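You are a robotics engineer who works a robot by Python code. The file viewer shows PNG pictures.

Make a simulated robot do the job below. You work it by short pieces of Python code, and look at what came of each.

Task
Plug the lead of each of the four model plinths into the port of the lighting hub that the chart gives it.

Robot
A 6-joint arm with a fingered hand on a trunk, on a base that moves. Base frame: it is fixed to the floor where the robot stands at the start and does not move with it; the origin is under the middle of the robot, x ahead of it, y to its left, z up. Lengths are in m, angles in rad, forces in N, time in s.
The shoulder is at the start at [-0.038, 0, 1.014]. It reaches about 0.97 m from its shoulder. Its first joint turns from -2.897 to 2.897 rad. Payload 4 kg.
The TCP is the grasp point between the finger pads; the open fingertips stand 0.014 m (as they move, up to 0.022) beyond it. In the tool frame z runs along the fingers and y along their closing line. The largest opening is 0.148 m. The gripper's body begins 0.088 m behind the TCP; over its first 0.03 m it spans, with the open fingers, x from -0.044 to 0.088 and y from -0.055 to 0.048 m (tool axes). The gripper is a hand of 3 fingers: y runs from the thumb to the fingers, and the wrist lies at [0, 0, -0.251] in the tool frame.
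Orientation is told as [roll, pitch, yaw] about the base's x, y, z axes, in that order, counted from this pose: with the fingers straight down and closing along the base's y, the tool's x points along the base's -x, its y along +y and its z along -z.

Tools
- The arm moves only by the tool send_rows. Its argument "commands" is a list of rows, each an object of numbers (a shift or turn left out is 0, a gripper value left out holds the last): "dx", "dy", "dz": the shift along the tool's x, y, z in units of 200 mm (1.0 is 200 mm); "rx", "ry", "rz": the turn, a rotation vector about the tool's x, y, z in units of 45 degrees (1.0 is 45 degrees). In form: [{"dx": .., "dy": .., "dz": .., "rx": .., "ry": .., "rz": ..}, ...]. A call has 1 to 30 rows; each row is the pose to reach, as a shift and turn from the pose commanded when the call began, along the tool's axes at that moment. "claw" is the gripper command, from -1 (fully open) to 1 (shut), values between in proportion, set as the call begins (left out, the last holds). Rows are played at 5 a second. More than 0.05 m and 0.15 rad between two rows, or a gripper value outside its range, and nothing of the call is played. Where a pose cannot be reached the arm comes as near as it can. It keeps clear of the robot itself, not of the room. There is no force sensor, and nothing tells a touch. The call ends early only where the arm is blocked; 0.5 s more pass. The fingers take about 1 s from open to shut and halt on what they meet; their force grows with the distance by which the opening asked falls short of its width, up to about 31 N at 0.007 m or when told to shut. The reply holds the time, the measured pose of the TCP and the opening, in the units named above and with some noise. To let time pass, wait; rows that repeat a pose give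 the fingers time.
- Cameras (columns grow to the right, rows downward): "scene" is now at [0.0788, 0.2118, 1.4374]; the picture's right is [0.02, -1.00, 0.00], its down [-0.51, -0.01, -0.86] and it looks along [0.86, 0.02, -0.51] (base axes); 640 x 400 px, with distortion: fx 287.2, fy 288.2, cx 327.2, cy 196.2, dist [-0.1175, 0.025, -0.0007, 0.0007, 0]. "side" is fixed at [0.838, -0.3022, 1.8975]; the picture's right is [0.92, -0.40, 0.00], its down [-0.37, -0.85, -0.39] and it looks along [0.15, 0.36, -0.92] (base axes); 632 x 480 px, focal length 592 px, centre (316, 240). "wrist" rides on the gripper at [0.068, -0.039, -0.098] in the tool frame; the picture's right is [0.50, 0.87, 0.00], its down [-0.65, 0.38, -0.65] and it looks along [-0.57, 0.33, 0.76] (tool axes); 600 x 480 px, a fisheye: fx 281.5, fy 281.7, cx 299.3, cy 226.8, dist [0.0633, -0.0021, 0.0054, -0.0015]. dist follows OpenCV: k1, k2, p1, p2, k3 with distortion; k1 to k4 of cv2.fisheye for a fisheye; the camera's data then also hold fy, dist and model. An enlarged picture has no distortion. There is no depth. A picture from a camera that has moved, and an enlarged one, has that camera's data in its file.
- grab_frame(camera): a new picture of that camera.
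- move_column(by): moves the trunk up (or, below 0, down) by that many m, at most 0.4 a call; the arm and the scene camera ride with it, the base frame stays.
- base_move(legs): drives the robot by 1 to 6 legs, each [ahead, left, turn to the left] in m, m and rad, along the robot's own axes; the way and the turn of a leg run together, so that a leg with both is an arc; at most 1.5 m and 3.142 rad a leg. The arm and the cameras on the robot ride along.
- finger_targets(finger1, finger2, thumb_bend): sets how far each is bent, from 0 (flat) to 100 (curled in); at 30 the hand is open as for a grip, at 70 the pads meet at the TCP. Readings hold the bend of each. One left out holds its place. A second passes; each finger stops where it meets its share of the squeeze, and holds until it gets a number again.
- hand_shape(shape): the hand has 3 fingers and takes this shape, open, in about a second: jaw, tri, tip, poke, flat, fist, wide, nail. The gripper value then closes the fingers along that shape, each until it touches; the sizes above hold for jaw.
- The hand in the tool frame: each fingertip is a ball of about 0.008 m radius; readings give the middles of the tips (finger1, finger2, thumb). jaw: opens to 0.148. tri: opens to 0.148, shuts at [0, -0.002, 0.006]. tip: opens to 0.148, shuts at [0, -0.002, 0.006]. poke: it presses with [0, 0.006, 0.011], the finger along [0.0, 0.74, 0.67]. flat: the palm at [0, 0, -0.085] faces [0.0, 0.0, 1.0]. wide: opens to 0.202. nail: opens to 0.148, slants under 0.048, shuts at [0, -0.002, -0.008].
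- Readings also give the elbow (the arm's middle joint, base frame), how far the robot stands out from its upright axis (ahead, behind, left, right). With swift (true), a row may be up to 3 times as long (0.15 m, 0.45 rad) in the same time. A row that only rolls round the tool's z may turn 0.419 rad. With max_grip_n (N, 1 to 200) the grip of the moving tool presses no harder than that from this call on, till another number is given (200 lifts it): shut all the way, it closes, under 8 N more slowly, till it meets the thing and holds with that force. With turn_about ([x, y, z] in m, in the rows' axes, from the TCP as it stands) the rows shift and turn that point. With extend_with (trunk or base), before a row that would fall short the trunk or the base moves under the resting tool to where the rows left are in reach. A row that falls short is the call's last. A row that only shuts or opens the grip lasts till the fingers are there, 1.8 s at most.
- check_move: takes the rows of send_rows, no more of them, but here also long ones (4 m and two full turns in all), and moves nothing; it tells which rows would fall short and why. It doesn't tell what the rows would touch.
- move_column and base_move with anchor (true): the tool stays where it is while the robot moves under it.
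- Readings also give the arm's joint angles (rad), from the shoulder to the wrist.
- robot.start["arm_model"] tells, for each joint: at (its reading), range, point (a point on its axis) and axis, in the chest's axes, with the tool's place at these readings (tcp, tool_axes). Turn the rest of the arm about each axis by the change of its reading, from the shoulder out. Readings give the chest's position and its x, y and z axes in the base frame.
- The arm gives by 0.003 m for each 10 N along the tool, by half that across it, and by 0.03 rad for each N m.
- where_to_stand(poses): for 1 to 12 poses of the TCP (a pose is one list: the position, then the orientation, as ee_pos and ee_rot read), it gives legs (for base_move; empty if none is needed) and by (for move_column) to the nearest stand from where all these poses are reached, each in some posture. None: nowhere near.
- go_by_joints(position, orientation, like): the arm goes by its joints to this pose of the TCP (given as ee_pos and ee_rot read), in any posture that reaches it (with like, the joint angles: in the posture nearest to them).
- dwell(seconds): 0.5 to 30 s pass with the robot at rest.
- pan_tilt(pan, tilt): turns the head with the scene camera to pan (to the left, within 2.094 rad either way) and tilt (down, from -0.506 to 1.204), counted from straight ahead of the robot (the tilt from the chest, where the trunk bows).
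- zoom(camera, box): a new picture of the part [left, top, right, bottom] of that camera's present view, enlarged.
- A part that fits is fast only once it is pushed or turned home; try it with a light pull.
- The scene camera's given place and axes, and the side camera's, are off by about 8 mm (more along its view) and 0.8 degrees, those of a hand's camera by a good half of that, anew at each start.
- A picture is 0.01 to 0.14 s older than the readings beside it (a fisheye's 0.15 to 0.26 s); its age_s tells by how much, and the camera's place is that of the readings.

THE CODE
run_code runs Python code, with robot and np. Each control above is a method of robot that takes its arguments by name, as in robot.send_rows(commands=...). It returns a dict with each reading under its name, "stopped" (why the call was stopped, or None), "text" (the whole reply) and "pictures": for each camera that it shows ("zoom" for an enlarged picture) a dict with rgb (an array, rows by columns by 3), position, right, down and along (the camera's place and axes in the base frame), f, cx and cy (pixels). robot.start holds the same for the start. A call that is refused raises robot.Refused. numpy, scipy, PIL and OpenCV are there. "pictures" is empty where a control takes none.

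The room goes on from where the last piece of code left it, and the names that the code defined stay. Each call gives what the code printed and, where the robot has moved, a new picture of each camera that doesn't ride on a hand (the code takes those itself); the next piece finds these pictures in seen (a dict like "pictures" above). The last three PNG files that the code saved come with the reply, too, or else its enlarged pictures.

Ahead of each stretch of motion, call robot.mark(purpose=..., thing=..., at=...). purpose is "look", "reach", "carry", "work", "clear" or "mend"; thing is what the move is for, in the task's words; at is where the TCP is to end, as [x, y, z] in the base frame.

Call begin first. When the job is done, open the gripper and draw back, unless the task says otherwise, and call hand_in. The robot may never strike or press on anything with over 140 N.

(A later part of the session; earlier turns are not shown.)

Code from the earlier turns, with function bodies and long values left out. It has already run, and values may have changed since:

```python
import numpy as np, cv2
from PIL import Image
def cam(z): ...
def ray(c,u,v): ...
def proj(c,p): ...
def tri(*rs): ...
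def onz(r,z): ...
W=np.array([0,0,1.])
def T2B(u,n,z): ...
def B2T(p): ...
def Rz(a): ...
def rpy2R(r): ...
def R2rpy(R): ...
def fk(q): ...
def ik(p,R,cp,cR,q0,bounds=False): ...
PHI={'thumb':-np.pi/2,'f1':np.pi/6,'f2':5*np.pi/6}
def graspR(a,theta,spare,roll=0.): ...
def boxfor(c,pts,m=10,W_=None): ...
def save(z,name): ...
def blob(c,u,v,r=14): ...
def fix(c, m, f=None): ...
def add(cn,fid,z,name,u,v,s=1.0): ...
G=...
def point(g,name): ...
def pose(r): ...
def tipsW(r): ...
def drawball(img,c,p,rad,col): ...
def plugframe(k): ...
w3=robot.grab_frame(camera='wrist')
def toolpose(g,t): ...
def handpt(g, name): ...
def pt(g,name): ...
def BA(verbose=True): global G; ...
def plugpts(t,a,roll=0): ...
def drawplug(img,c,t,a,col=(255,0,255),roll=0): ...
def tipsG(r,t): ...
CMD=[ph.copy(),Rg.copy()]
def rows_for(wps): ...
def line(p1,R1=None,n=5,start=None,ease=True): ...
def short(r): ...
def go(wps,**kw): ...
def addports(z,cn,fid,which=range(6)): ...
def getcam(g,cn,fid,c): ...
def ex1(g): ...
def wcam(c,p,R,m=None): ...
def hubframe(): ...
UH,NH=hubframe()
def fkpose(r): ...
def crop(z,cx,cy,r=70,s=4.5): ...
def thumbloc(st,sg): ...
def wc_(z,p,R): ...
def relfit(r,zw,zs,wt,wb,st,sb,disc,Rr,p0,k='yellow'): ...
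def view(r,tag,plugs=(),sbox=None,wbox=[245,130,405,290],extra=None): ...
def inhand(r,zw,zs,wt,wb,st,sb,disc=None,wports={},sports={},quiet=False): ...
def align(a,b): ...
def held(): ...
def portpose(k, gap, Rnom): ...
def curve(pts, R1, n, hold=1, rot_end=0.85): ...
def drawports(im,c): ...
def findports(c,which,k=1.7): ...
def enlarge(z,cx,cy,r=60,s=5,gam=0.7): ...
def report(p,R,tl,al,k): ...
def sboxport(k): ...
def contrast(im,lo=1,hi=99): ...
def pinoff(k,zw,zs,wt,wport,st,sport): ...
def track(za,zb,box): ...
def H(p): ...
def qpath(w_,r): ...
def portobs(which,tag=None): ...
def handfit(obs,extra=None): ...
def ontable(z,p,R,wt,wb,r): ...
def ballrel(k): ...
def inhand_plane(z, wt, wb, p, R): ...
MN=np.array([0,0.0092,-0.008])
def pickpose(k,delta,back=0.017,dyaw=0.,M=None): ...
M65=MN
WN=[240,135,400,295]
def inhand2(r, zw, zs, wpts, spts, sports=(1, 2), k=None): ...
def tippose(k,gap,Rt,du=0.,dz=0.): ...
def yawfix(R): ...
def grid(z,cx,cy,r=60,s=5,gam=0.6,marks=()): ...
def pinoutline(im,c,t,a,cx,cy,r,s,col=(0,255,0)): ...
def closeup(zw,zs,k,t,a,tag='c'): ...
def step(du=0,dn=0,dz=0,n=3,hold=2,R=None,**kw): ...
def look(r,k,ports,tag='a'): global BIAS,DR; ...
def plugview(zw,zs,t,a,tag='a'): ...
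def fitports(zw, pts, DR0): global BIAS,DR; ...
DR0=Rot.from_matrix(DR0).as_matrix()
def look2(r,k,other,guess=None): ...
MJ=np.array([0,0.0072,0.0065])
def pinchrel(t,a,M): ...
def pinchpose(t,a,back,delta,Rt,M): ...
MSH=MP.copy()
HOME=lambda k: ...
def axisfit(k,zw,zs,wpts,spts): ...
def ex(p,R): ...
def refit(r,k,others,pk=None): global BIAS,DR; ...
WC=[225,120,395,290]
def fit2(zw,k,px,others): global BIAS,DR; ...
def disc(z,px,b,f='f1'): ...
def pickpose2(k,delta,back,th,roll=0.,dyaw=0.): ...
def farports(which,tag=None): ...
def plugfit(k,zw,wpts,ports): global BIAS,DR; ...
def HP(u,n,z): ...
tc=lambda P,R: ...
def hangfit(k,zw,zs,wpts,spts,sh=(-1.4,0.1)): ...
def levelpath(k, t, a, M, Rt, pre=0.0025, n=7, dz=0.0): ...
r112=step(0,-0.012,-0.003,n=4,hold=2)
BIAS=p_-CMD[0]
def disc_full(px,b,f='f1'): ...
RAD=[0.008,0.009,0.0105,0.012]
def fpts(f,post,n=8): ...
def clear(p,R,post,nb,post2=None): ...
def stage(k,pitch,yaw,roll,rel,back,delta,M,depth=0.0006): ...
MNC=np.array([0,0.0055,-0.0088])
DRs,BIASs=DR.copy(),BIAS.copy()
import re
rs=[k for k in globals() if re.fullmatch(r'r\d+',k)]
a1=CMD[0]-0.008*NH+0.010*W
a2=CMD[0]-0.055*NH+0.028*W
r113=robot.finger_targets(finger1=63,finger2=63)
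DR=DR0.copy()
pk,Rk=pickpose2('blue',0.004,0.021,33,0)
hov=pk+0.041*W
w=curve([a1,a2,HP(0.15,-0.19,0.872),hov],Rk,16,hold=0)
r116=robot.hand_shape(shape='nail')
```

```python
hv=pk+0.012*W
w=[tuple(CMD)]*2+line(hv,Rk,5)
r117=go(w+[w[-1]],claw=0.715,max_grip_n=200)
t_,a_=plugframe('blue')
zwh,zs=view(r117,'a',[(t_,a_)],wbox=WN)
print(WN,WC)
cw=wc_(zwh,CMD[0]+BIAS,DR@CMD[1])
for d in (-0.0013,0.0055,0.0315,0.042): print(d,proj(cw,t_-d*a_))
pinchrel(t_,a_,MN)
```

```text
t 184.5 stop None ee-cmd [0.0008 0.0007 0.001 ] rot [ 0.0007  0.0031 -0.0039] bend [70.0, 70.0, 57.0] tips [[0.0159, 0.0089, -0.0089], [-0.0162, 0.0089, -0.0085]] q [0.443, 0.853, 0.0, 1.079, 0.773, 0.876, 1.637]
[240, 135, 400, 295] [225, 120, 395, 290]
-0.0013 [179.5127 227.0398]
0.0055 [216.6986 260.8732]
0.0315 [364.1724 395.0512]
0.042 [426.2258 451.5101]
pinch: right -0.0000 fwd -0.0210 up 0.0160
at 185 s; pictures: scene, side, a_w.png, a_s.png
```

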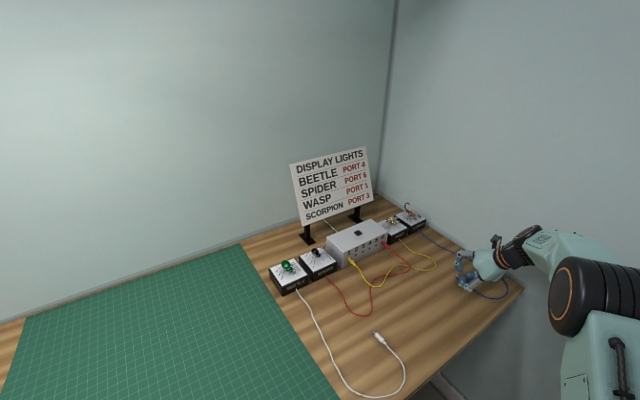

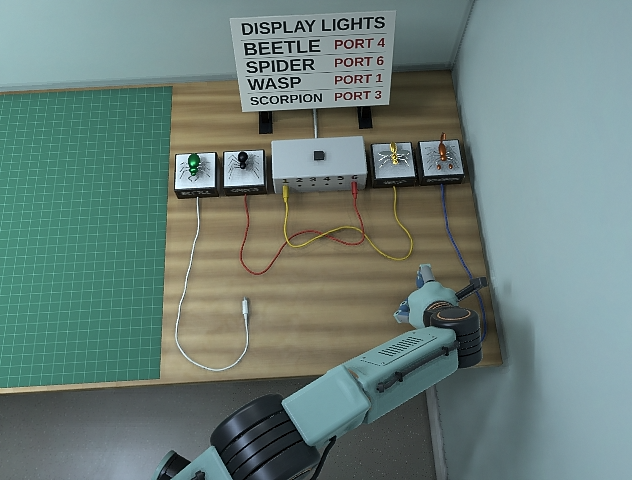

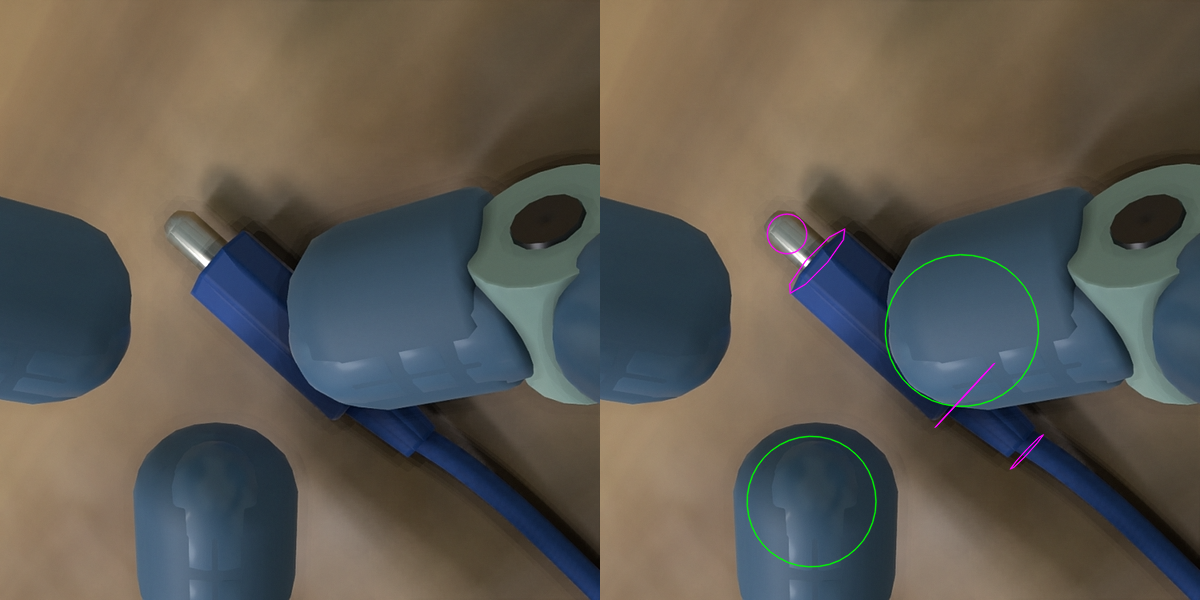

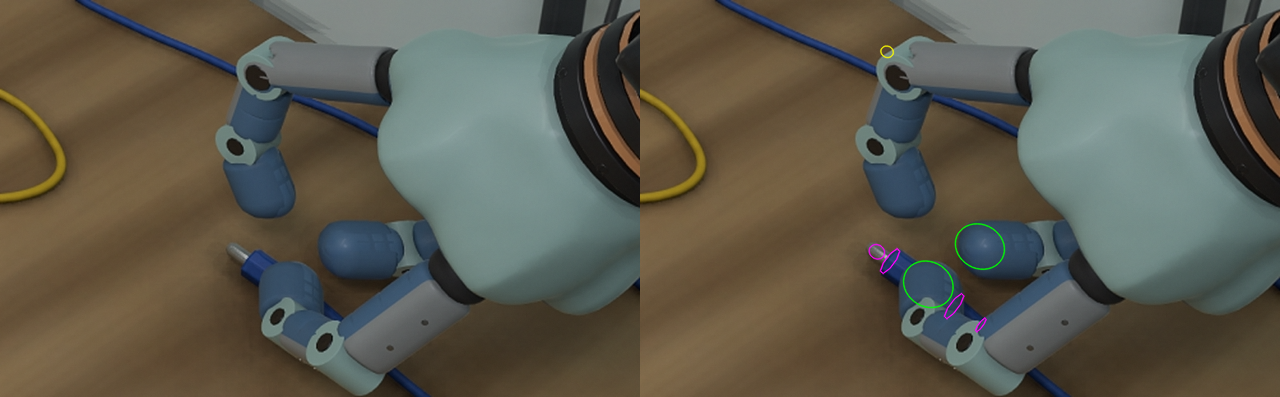

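```python
Image.fromarray(np.hstack([grid(zwh,205,250,60,5,marks=[proj(cw,t_-d*a_) for d in (-0.0013,0.0055)]),grid(zwh,390,420,60,5,marks=[proj(cw,t_-d*a_) for d in (0.0315,0.042)])])).save('g.png')
```

```text
at 185 s; pictures: g.png
```

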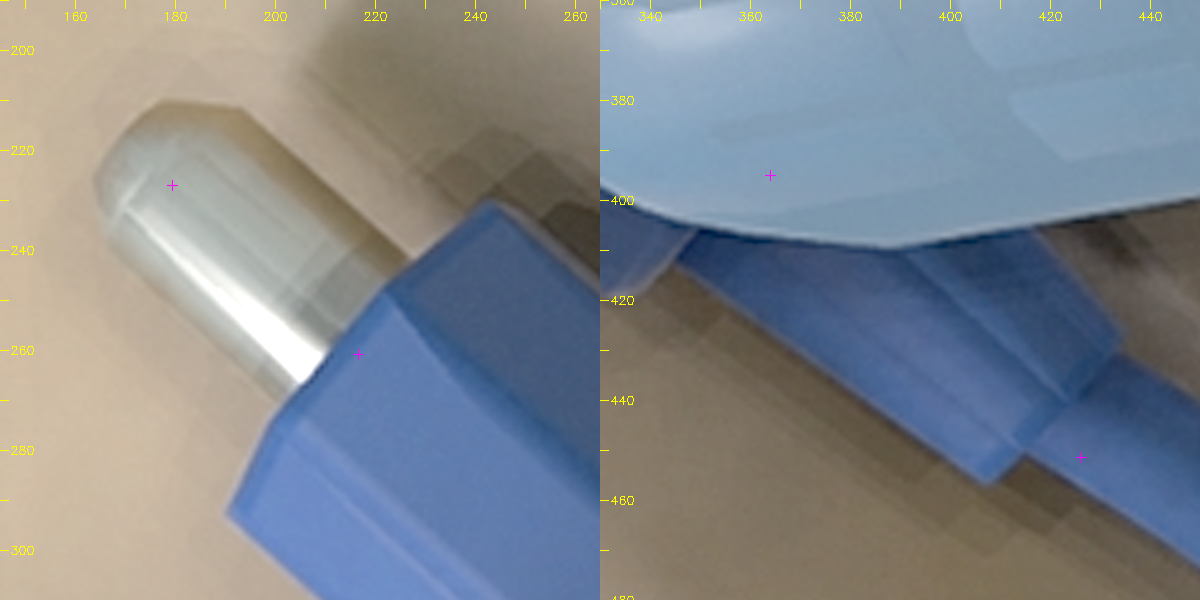

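```python
plugfit('blue',zwh,{-0.0013:(180.3,224.3),0.0055:(217.3,261.5),0.0408:(421.5,442.5)},[3,4,5])
pk,Rk=pickpose2('blue',0.0035,0.021,33,0)
print(H(pk),H(CMD[0]))
```

```text
hand shift (u,n,z) [ 0.0011 -0.0003  0.0026] +- [0.0004 0.0003 0.0007] rot [ 0.0029 -0.0052 -0.0046] res [ 0.7 -1.8  1.6 -2.3 -2.7  3.6  1.2  1.2  1.  -0.2 -0.9 -0.7]
bias [0.0011 0.002  0.001 ]
pinch: right 0.0010 fwd -0.0213 up 0.0186
[ 0.1785 -0.2402  0.8057] [ 0.1796 -0.2405  0.8209]
at 185 s; pictures: a_p.png
```

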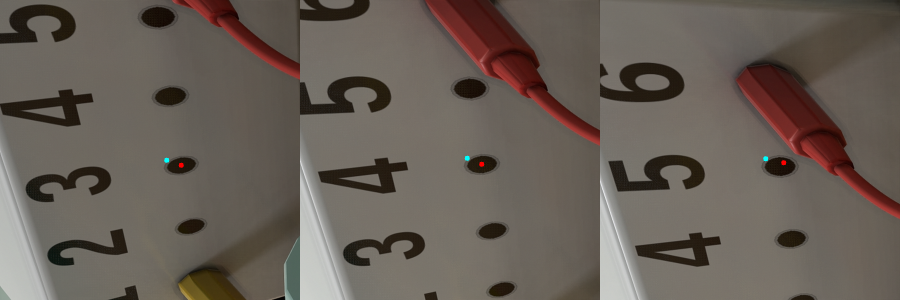

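```python
BIAS=BIASs.copy()
plugfit('blue',zwh,{-0.0013:(180.3,224.3),0.0055:(217.3,261.5),0.0408:(421.5,442.5)},[2,3,4])
pk,Rk=pickpose2('blue',0.0035,0.021,33,0)
print(H(pk),H(CMD[0]))
cw=wc_(zwh,CMD[0]+BIAS,DR@CMD[1])
for d in (-0.0013,0.0055,0.0315,0.0408): print(d,proj(cw,t_-d*a_))
print(proj(wcam(cam(w3),CMD[0]+BIAS,DR@CMD[1]),point(G,'p3')))
# what the red pick's touch-down height was
for k in ('r93','r94','r95','r96'): print(k,globals()[k]['ee_pos'],globals()[k]['ee_rot'])
print(r117['ee_pos'],r117['ee_rot'])
```

```text
hand shift (u,n,z) [ 0.0011 -0.0002  0.0022] +- [0.0004 0.0003 0.0007] rot [ 0.0015  0.0006 -0.0052] res [ 0.3  0.3 -0.1 -0.1 -0.3 -0.5  0.7  1.3  0.6 -0.1 -1.  -0.5]
bias [0.0011 0.0021 0.0006]
pinch: right 0.0011 fwd -0.0213 up 0.0182
[ 0.1785 -0.2403  0.8061] [ 0.1796 -0.2405  0.8209]
-0.0013 [182.5199 228.243 ]
0.0055 [219.1263 261.2759]
0.0315 [364.3442 392.318 ]
0.0408 [418.408  441.1041]
[ 56.1324 198.098 ]
r93 [0.9275, 0.0084, 0.8199] [-0.57, -0.046, 2.643]
r94 [0.9302, 0.0065, 0.8103] [-0.57, -0.046, 2.643]
r95 [0.929, 0.0068, 0.8091] [-0.569, -0.044, 2.646]
r96 [0.9291, 0.0069, 0.8087] [-0.571, -0.046, 2.643]
[1.1578, -0.0743, 0.8219] [-0.572, 0.002, 2.808]
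at 185 s; pictures: a_p.png
```

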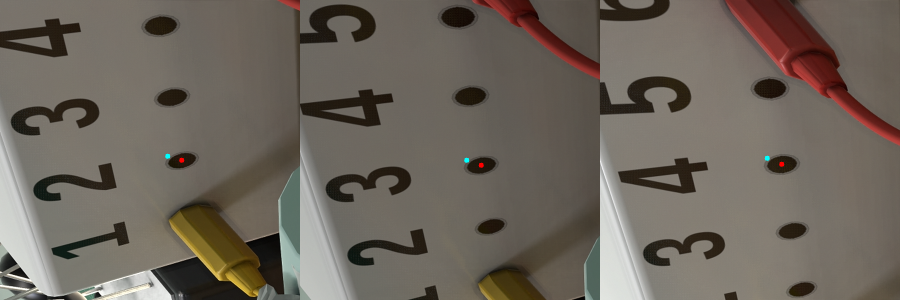

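```python
p1=pk.copy();p1[2]=0.8078
w=line(p1,Rk,4)
r118=go(w+[w[-1]],max_grip_n=6)
zw,zs=view(r118,'a',[(t_,a_)],wbox=WN)
print(r118['ee_pos'],'f1 shift',track(zwh,zw,(500,180,595,270)))
cw=wc_(zw,CMD[0]+BIAS,DR@CMD[1])
for d in (-0.0013,0.0055,0.0315,0.0408): print(d,proj(cw,t_-d*a_))
pinchrel(t_,a_,MN)
```

```text
t 185.6 stop None ee-cmd [ 0.0005  0.0001 -0.0006] rot [ 0.0035  0.0043 -0.0001] bend [70.0, 70.0, 57.0] tips [[0.0159, 0.0089, -0.0089], [-0.0162, 0.0089, -0.0085]] q [0.44, 0.873, 0.0, 1.079, 0.784, 0.866, 1.614]
[1.1565, -0.0742, 0.8072] f1 shift [0.0607 0.042 ]
-0.0013 [135.1154 248.1431]
0.0055 [174.6173 284.5777]
0.0315 [331.6928 429.4566]
0.0408 [390.323  483.5342]
pinch: right -0.0000 fwd -0.0210 up 0.0052
at 186 s; pictures: scene, side, a_w.png, a_s.png
```

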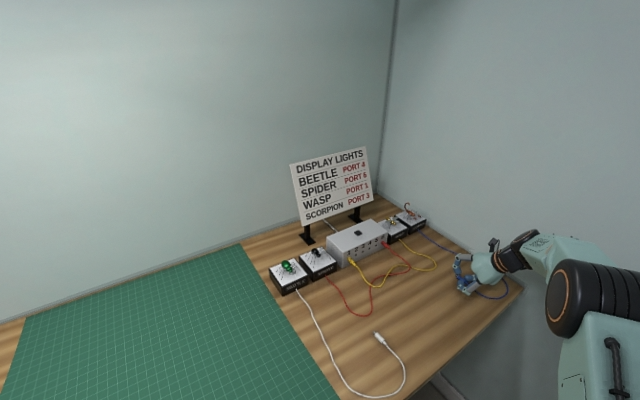

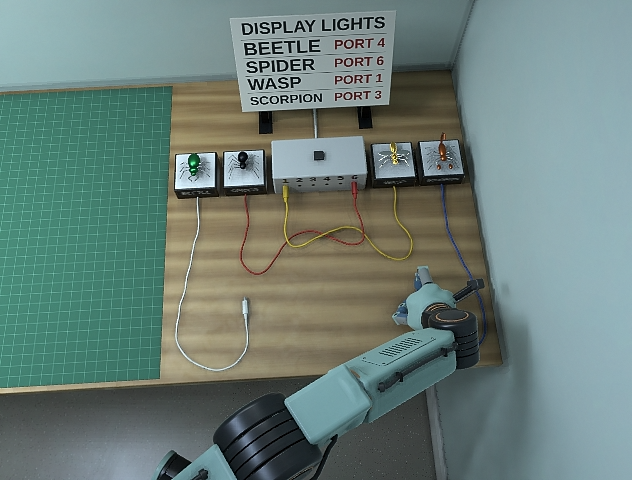

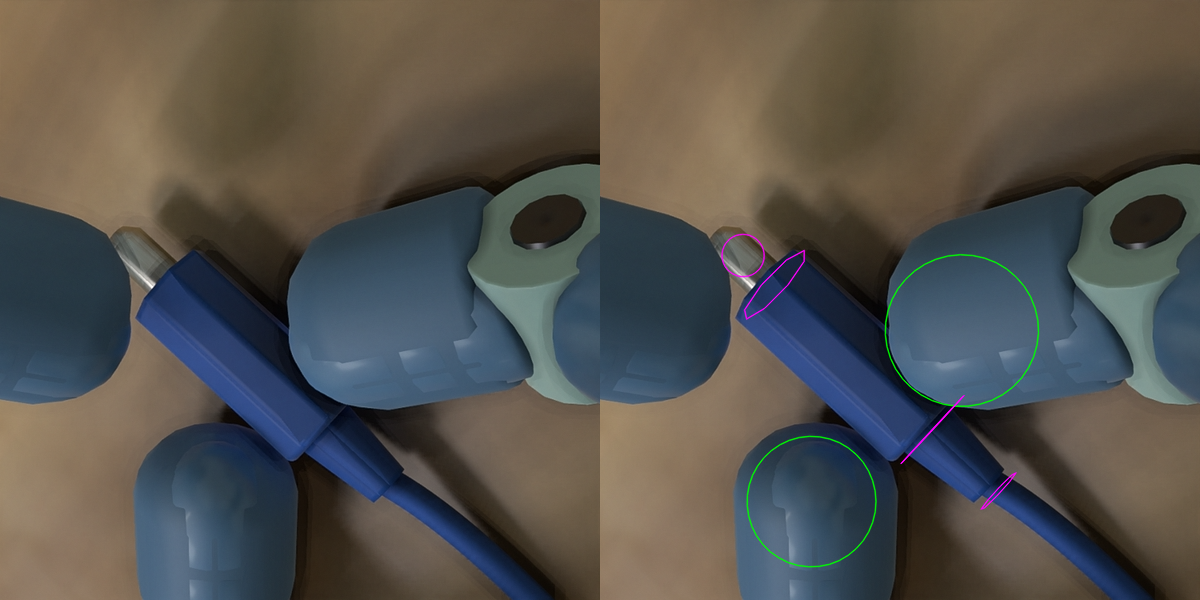

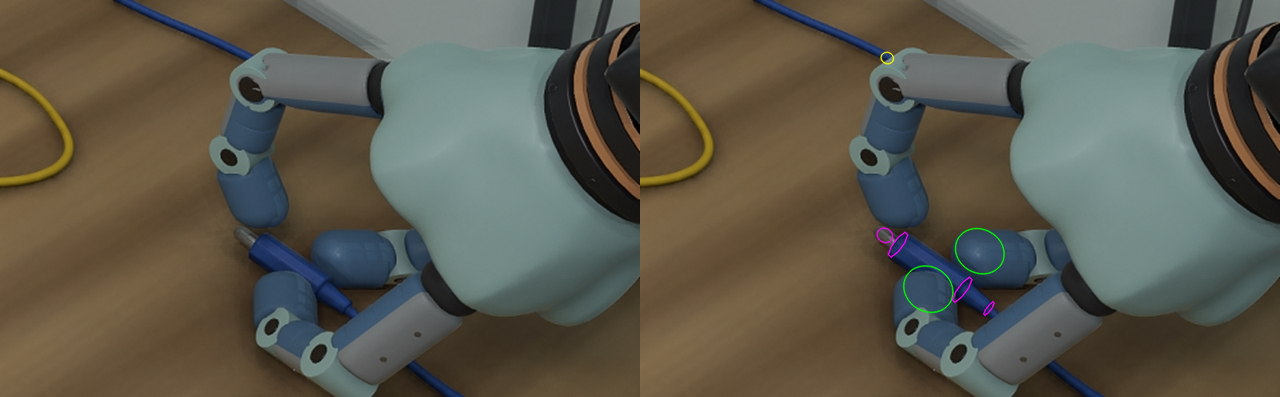

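```python
r119=step(0,0,-0.0016,n=2,hold=1)
zw,zs=view(r119,'a',[(t_,a_)],wbox=WN)
print(r119['ee_pos'],'f1 shift',track(zwh,zw,(500,180,595,270)),'f2',track(zwh,zw,(150,470,280,590)))
cw=wc_(zw,CMD[0]+BIAS,DR@CMD[1])
for d in (-0.0013,0.0055,0.0315,0.0408): print(d,proj(cw,t_-d*a_))
pinchrel(t_,a_,MN)
```

```text
t 186.6 stop None ee-cmd [ 0.0004 -0.0007  0.0012] rot [ 0.0009  0.003  -0.0001] bend [70.0, 70.0, 57.0] tips [[0.0158, 0.0092, -0.0084], [-0.0162, 0.0089, -0.0085]] q [0.44, 0.874, 0.0, 1.077, 0.784, 0.864, 1.614]
[1.1564, -0.075, 0.8074] f1 shift [-1.723  -1.1257] f2 [ 0.6044 -8.1138]
-0.0013 [128.0159 251.5177]
0.0055 [167.884  288.3706]
0.0315 [326.4831 434.9753]
0.0408 [385.7095 489.7226]
pinch: right -0.0000 fwd -0.0210 up 0.0036
at 187 s; pictures: scene, side, a_w.png, a_s.png
```

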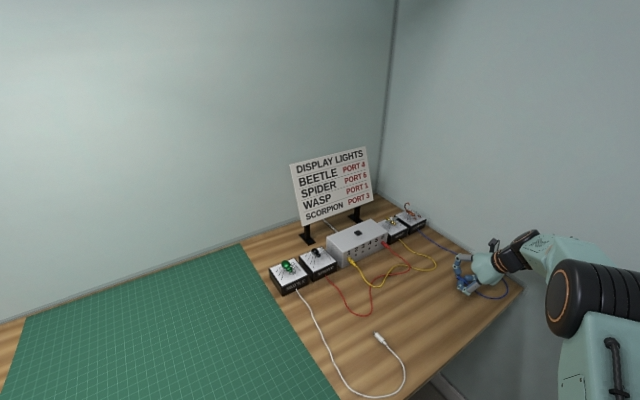

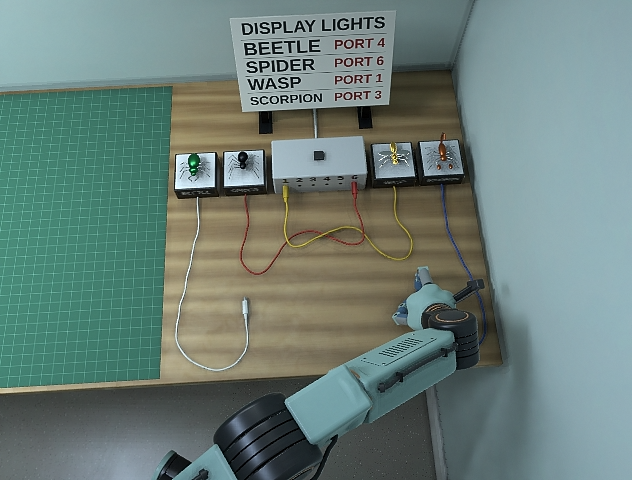

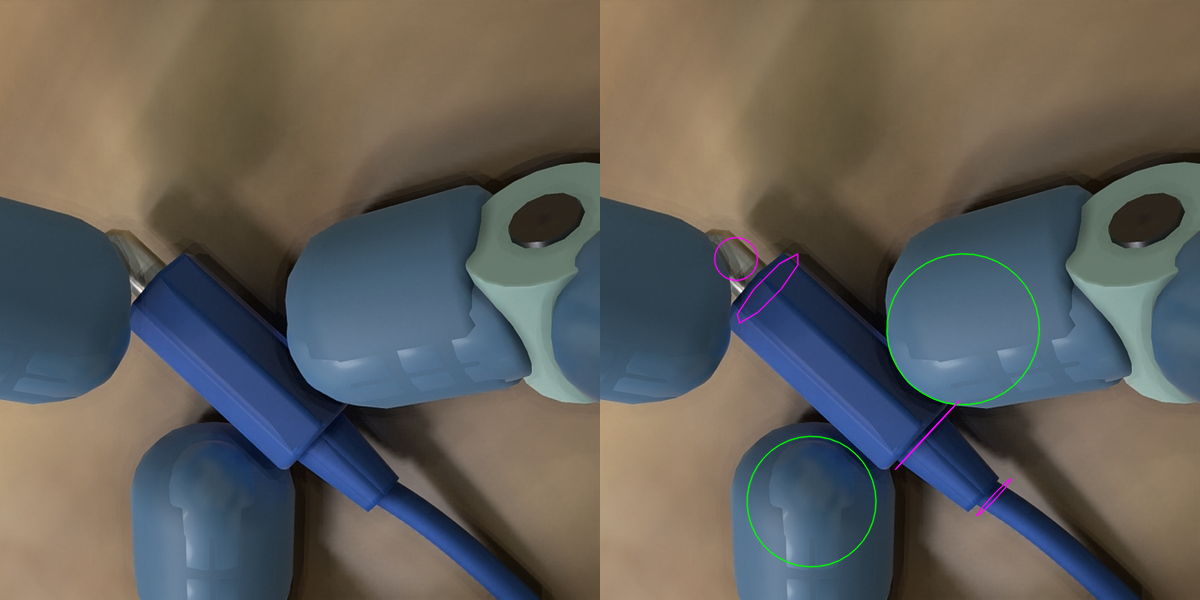

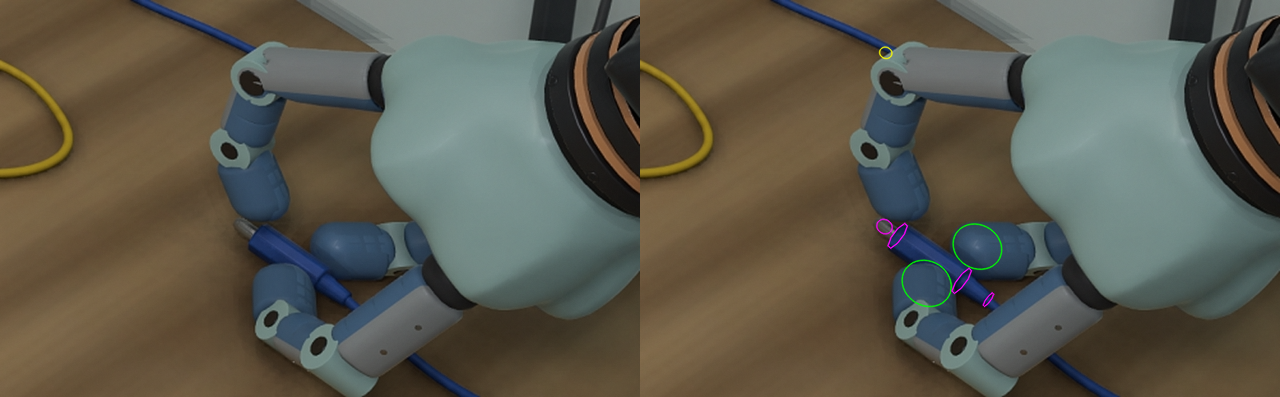

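```python
r120=go([tuple(CMD)]*5,claw=0.89,max_grip_n=5)
zw0=robot.zoom(camera='wrist',box=WN)
robot.mark(purpose='carry',thing='scorpion lead plug (blue)',at=[float(x) for x in point(G,'p3')-0.03*NH])
r121=step(0,0,0.009,n=3,hold=1)
zw,zs=view(r121,'a',wbox=WN)
Image.fromarray(np.hstack([cam(zw0)['rgb'],cam(zw)['rgb']])).save('a_w.png')
```

```text
t 188.2 stop None ee-cmd [-0.0002  0.0016 -0.0012] rot [ 0.0035  0.0043 -0.0001] bend [73.0, 72.0, 61.0] tips [[0.0115, 0.0057, -0.0091], [-0.0119, 0.0058, -0.0089]] q [0.44, 0.874, 0.0, 1.079, 0.787, 0.862, 1.613]
t 189.2 stop None ee-cmd [ 0.001   0.0011 -0.0003] rot [ 0.0028  0.0024 -0.0001] bend [73.0, 72.0, 61.0] tips [[0.0115, 0.0057, -0.0091], [-0.0119, 0.0058, -0.0089]] q [0.44, 0.862, 0.0, 1.079, 0.778, 0.873, 1.623]
at 189 s; pictures: scene, side, a_s.png, a_w.png
```

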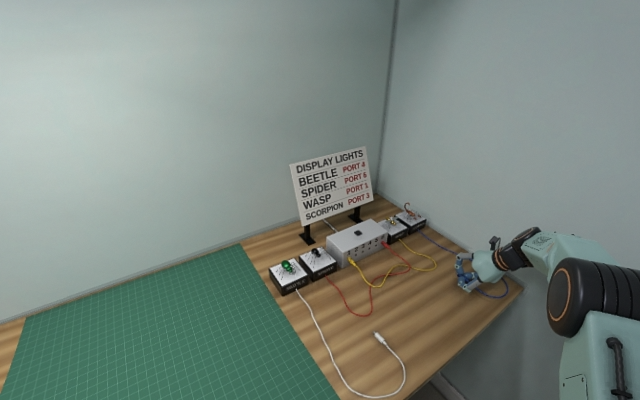

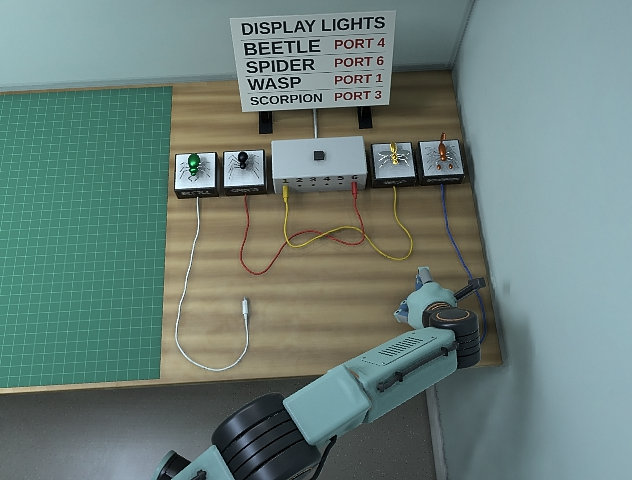

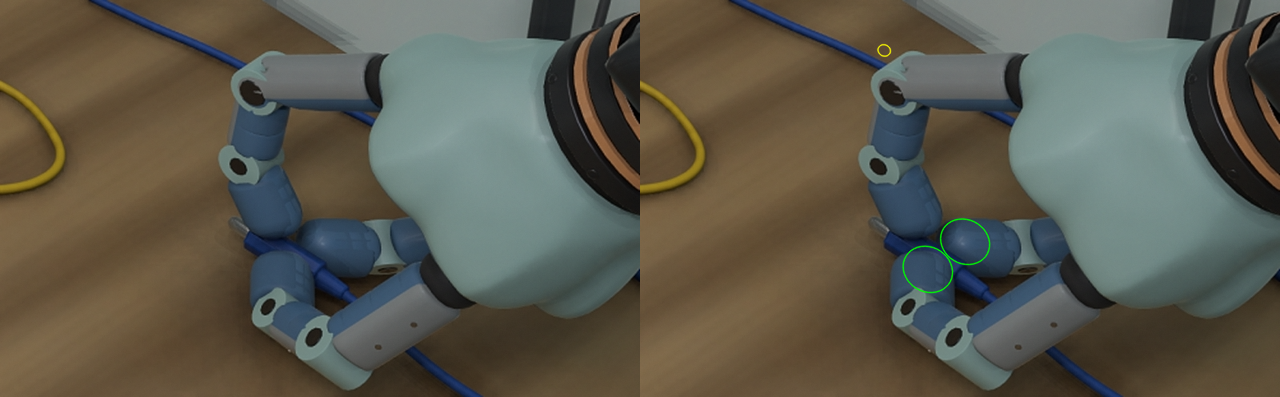

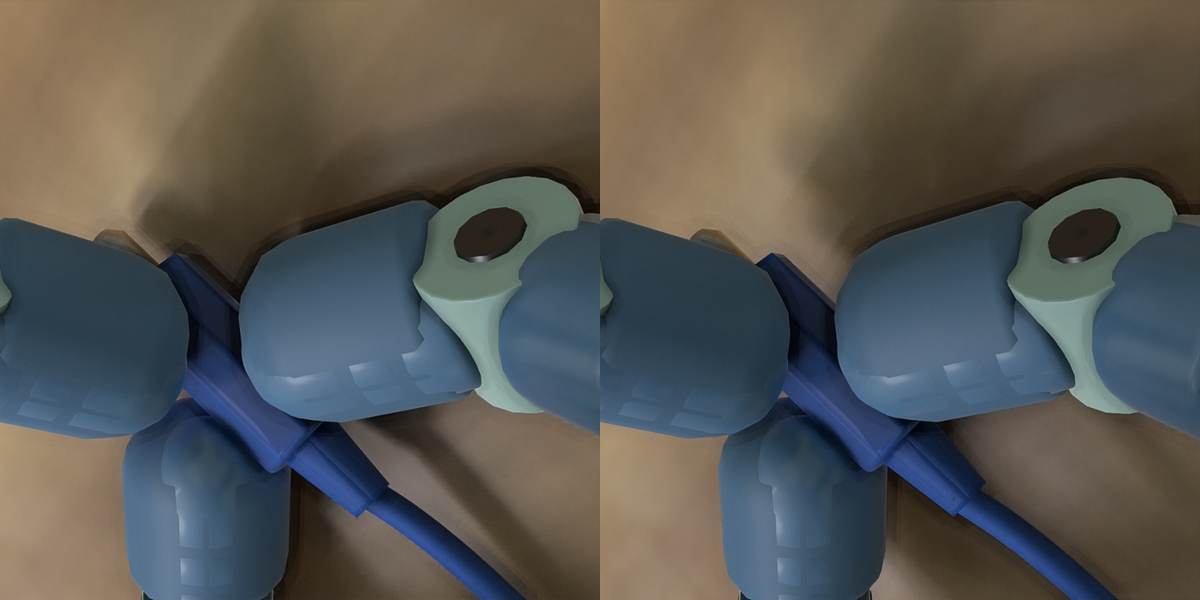

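```python
R36=DR.T@graspR(NH,np.radians(36),'thumb')
pts=[tc(HP(0.150,-0.244,0.826),R36),tc(HP(0.05,-0.240,0.828),R36),tc(HP(-0.012,-0.222,0.828),R36),tc(HP(-0.024,-0.185,0.828),R36),tc(HP(-0.016,-0.135,0.828),R36),tc(HP(-0.014,-0.10,0.828),R36)]
w=curve(pts,R36,21,hold=1)
qpath(w,r121)
print(np.round([np.linalg.norm(w[i+1][0]-w[i][0]) for i in range(len(w)-1)],3))
```

```text
[0.44 0.85 1.1  0.78 0.86 1.62] 0.0 pinch [ 0.176  -0.2493  0.819 ] thumb [ 0.1746 -0.1655  0.8574]
[0.43 0.83 1.14 0.79 0.85 1.61] 0.0 pinch [ 0.1691 -0.2475  0.8217] thumb [ 0.1677 -0.1637  0.8603]
[0.42 0.8  1.18 0.8  0.83 1.6 ] 0.0 pinch [ 0.1593 -0.2452  0.825 ] thumb [ 0.158  -0.1616  0.8637]
[0.41 0.77 1.24 0.82 0.8  1.58] 0.0 pinch [ 0.1468 -0.2437  0.8266] thumb [ 0.1455 -0.1601  0.8655]
[0.39 0.73 1.31 0.85 0.77 1.56] 0.0 pinch [ 0.1317 -0.2429  0.8272] thumb [ 0.1305 -0.1594  0.8663]
[0.38 0.7  1.38 0.88 0.73 1.52] 0.0 pinch [ 0.1143 -0.2423  0.8276] thumb [ 0.1132 -0.1589  0.8671]
[0.36 0.66 1.46 0.92 0.69 1.49] 0.0 pinch [ 0.0951 -0.2418  0.828 ] thumb [ 0.0941 -0.1586  0.8677]
[0.34 0.62 1.54 0.97 0.66 1.45] 0.0 pinch [ 0.0747 -0.2413  0.8282] thumb [ 0.0738 -0.1582  0.8683]
[0.31 0.58 1.61 1.02 0.62 1.41] 0.0 pinch [ 0.0537 -0.2402  0.8283] thumb [ 0.0529 -0.1574  0.8687]
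[0.28 0.55 1.68 1.07 0.58 1.37] 0.0 pinch [ 0.0309 -0.2375  0.8282] thumb [ 0.0302 -0.1548  0.869 ]
[0.25 0.52 1.74 1.12 0.54 1.34] 0.0 pinch [ 0.0071 -0.2318  0.8282] thumb [ 0.0065 -0.1493  0.8693]
[0.21 0.5  1.78 1.16 0.51 1.33] 0.0 pinch [-0.0103 -0.2235  0.8281] thumb [-0.0108 -0.1411  0.8695]
[0.18 0.51 1.76 1.16 0.49 1.36] 0.0 pinch [-0.0196 -0.2079  0.8281] thumb [-0.0199 -0.1257  0.8698]
[0.14 0.53 1.71 1.13 0.48 1.42] 0.0 pinch [-0.0241 -0.1861  0.828 ] thumb [-0.0243 -0.104   0.8701]
[0.12 0.56 1.65 1.08 0.47 1.49] 0.0 pinch [-0.0221 -0.1675  0.828 ] thumb [-0.0222 -0.0857  0.8704]
[0.11 0.59 1.59 1.03 0.48 1.56] 0.0 pinch [-0.0185 -0.1504  0.8279] thumb [-0.0185 -0.0686  0.8706]
[0.09 0.62 1.53 0.98 0.49 1.63] 0.0 pinch [-0.0161 -0.135   0.8279] thumb [-0.0161 -0.0533  0.8706]
[0.08 0.64 1.48 0.93 0.49 1.69] 0.0 pinch [-0.0151 -0.122   0.8279] thumb [-0.0151 -0.0403  0.8706]
[0.07 0.66 1.44 0.9  0.5  1.73] 0.0 pinch [-0.0145 -0.1116  0.8279] thumb [-0.0145 -0.0298  0.8706]
[0.06 0.68 1.41 0.87 0.5  1.77] 0.0 pinch [-0.0142 -0.1041  0.8279] thumb [-0.0142 -0.0224  0.8706]
[0.06 0.68 1.4  0.86 0.5  1.79] 0.0 pinch [-0.0141 -0.1     0.8279] thumb [-0.0141 -0.0183  0.8706]
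[0.06 0.68 1.4  0.86 0.5  1.79] 0.0 pinch [-0.0141 -0.1     0.8279] thumb [-0.0141 -0.0183  0.8706]
[0.008 0.011 0.013 0.015 0.017 0.019 0.02  0.021 0.023 0.025 0.019 0.018
 0.022 0.019 0.018 0.015 0.013 0.01  0.007 0.004 0.   ]
at 189 s; pictures: none, as the robot has not moved
```

```python
r122=go(w)
zw,zs=view(r122,'a',wbox=WN)
```

```text
t 194.0 stop None ee-cmd [-0.      0.0012  0.0001] rot [-0.0017 -0.0002 -0.0052] bend [72.0, 73.0, 61.0] tips [[0.0119, 0.0046, -0.0081], [-0.0119, 0.0053, -0.0084]] q [0.056, 0.686, 0.0, 1.395, 0.852, 0.503, 1.796]
at 194 s; pictures: scene, side, a_w.png, a_s.png
```

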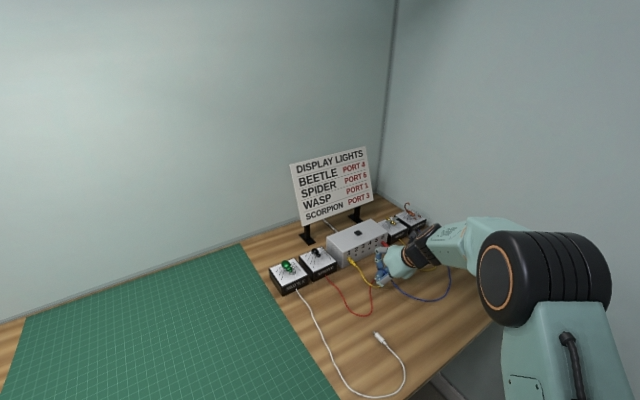

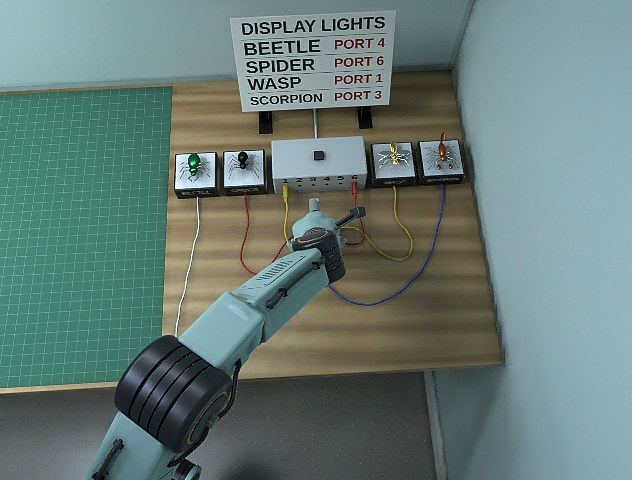

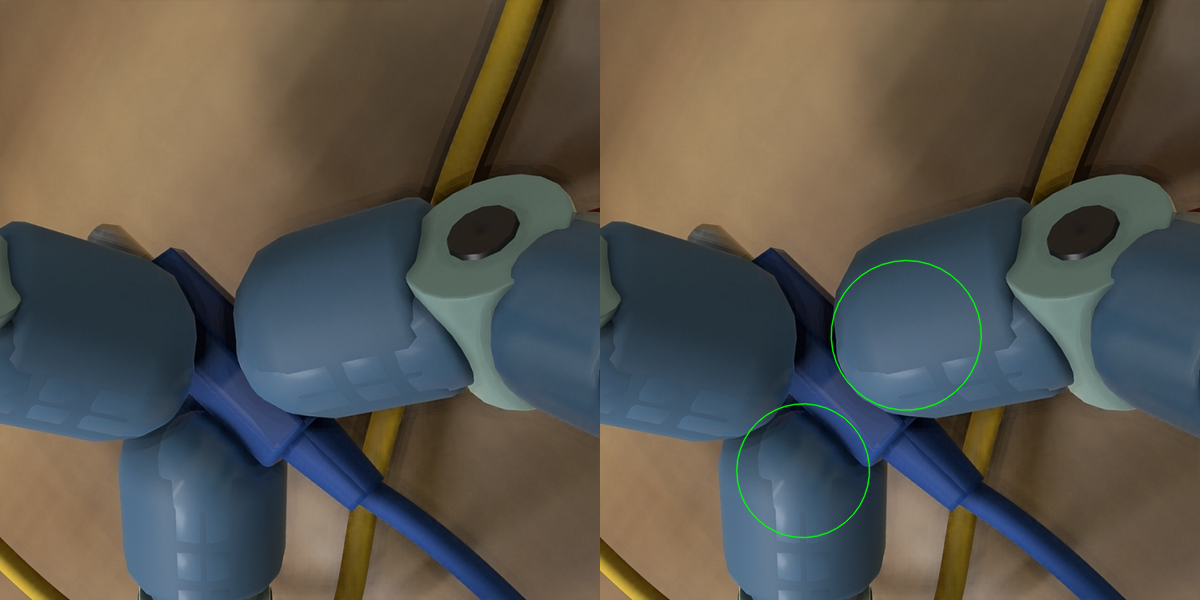

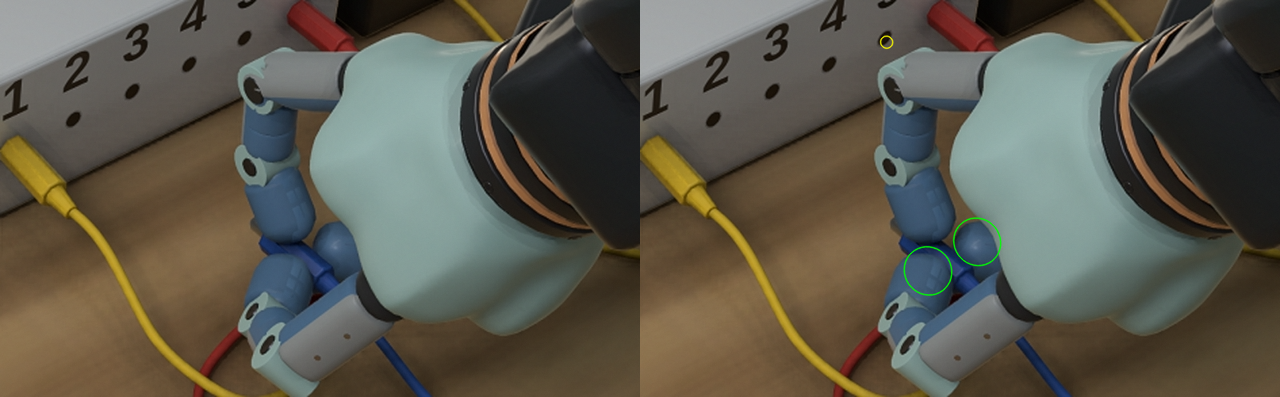

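```python
r123=robot.finger_targets(thumb_bend=30);short(r123)
R45=DR.T@graspR(NH,np.radians(45),'thumb',np.radians(-5))
w=line(tc(HP(-0.014,-0.088,0.834),R45),R45,5)
r124=go(w+[w[-1]],max_grip_n=20)
DR=DR0.copy();ob=portobs([2,3,4],'a');p_,R_=handfit(ob);BIAS=p_-CMD[0];DR=R_@CMD[1].T;print('bias',BIAS@np.c_[UH,NH,W])
zw,zs=view(r124,'a',[held()],wbox=WN,extra=drawports)
print(r124['fingertips'])
```

```text
t 195.0 stop None ee-cmd [0.0001 0.0011 0.0001] rot [-0.0017 -0.0002 -0.0052] bend [73.0, 73.0, 57.0] tips [[0.0118, 0.0059, -0.0095], [-0.012, 0.0053, -0.0092]] q [0.058, 0.686, 0.0, 1.396, 0.852, 0.503, 1.794]
t 196.5 stop None ee-cmd [ 0.0003 -0.0002 -0.0001] rot [ 0.0005  0.0004 -0.0015] bend [73.0, 73.0, 31.0] tips [[0.0118, 0.0059, -0.0095], [-0.012, 0.0053, -0.0092]] q [0.056, 0.663, 0.0, 1.51, 1.396, 0.403, 1.211]
hand shift (u,n,z) [-0.0007 -0.001  -0.0032] +- [0.0002 0.0004 0.0004] rot [-0.0003 -0.0002  0.0002] res [ 0.1 -0.1 -0.   0.1 -0.1  0. ]
bias [ 0.0004  0.0011 -0.0026]
[[0.0118, 0.0059, -0.0095], [-0.012, 0.0053, -0.0092], [0.0002, -0.0645, 0.0073]]
at 197 s; pictures: scene, side, a_p.png, a_w.png, a_s.png
```

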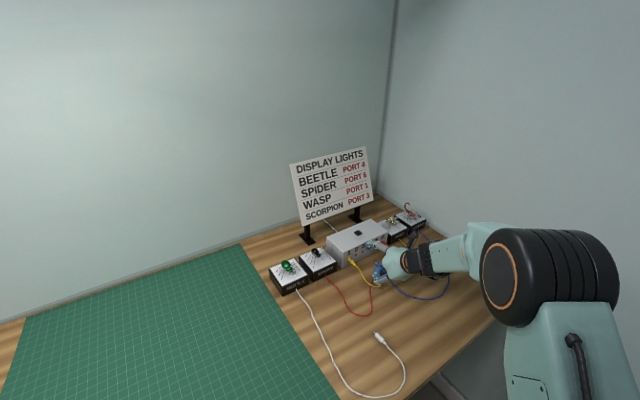

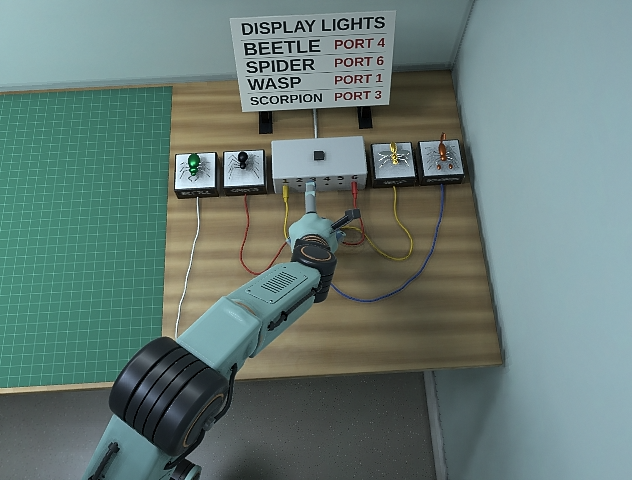

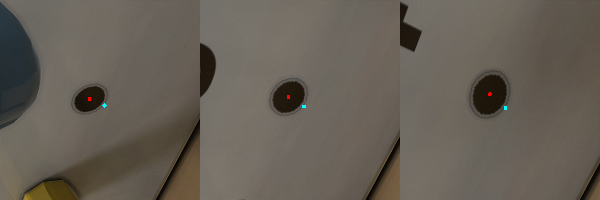

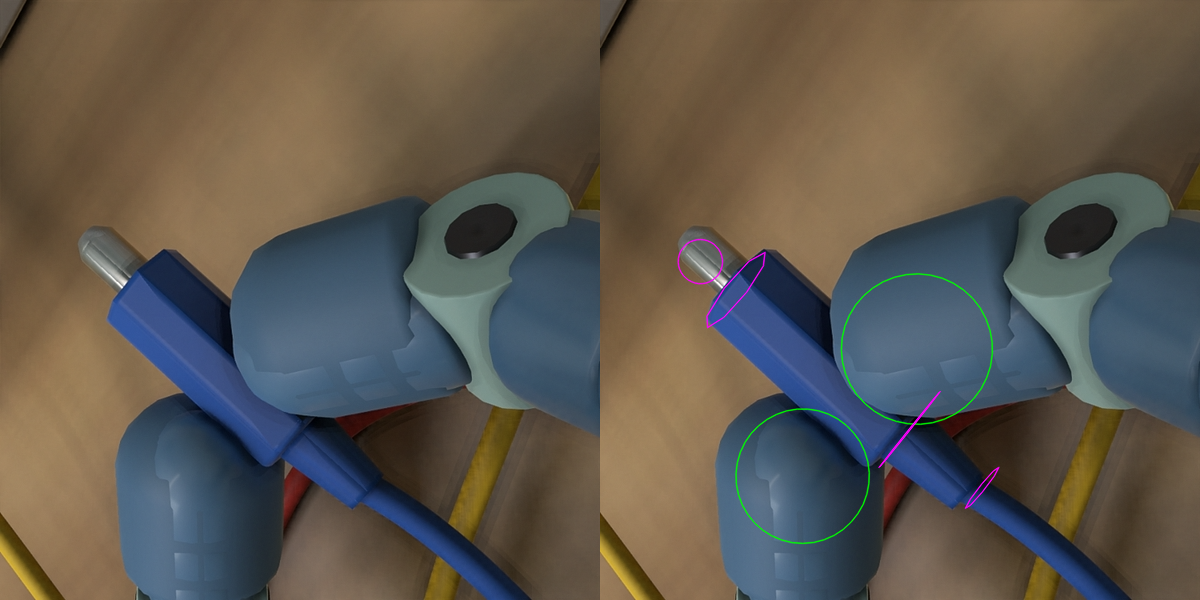

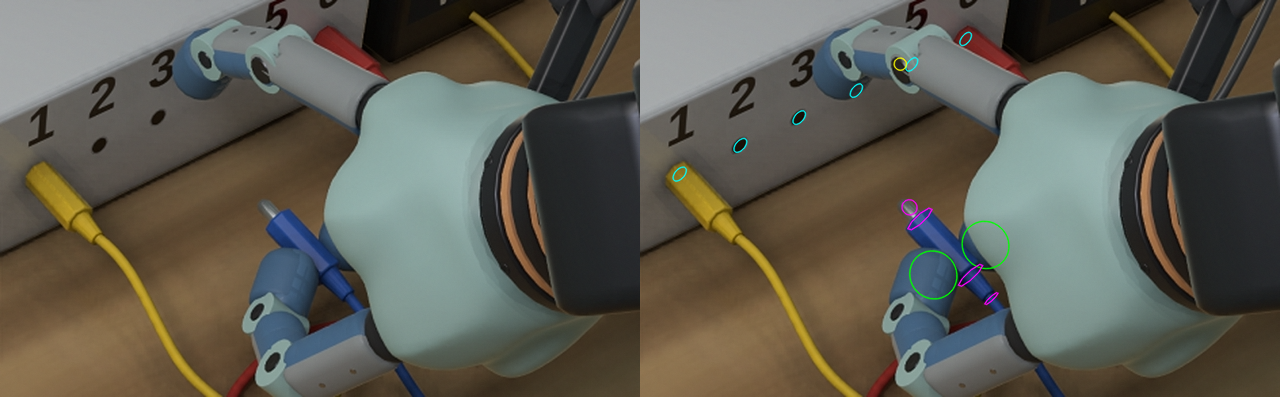

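```python
t,a=held()
cw=wc_(zw,CMD[0]+BIAS,DR@CMD[1]);cs=getcam(G,'scene','sc1',cam(zs))
Image.fromarray(np.hstack([grid(zw,125,270,60,5),grid(zw,330,460,60,5)])).save('g.png')
Image.fromarray(np.hstack([grid(zs,280,220,37.5,8),grid(zs,335,280,37.5,8)])).save('h.png')
```

```text
at 197 s; pictures: g.png, h.png
```

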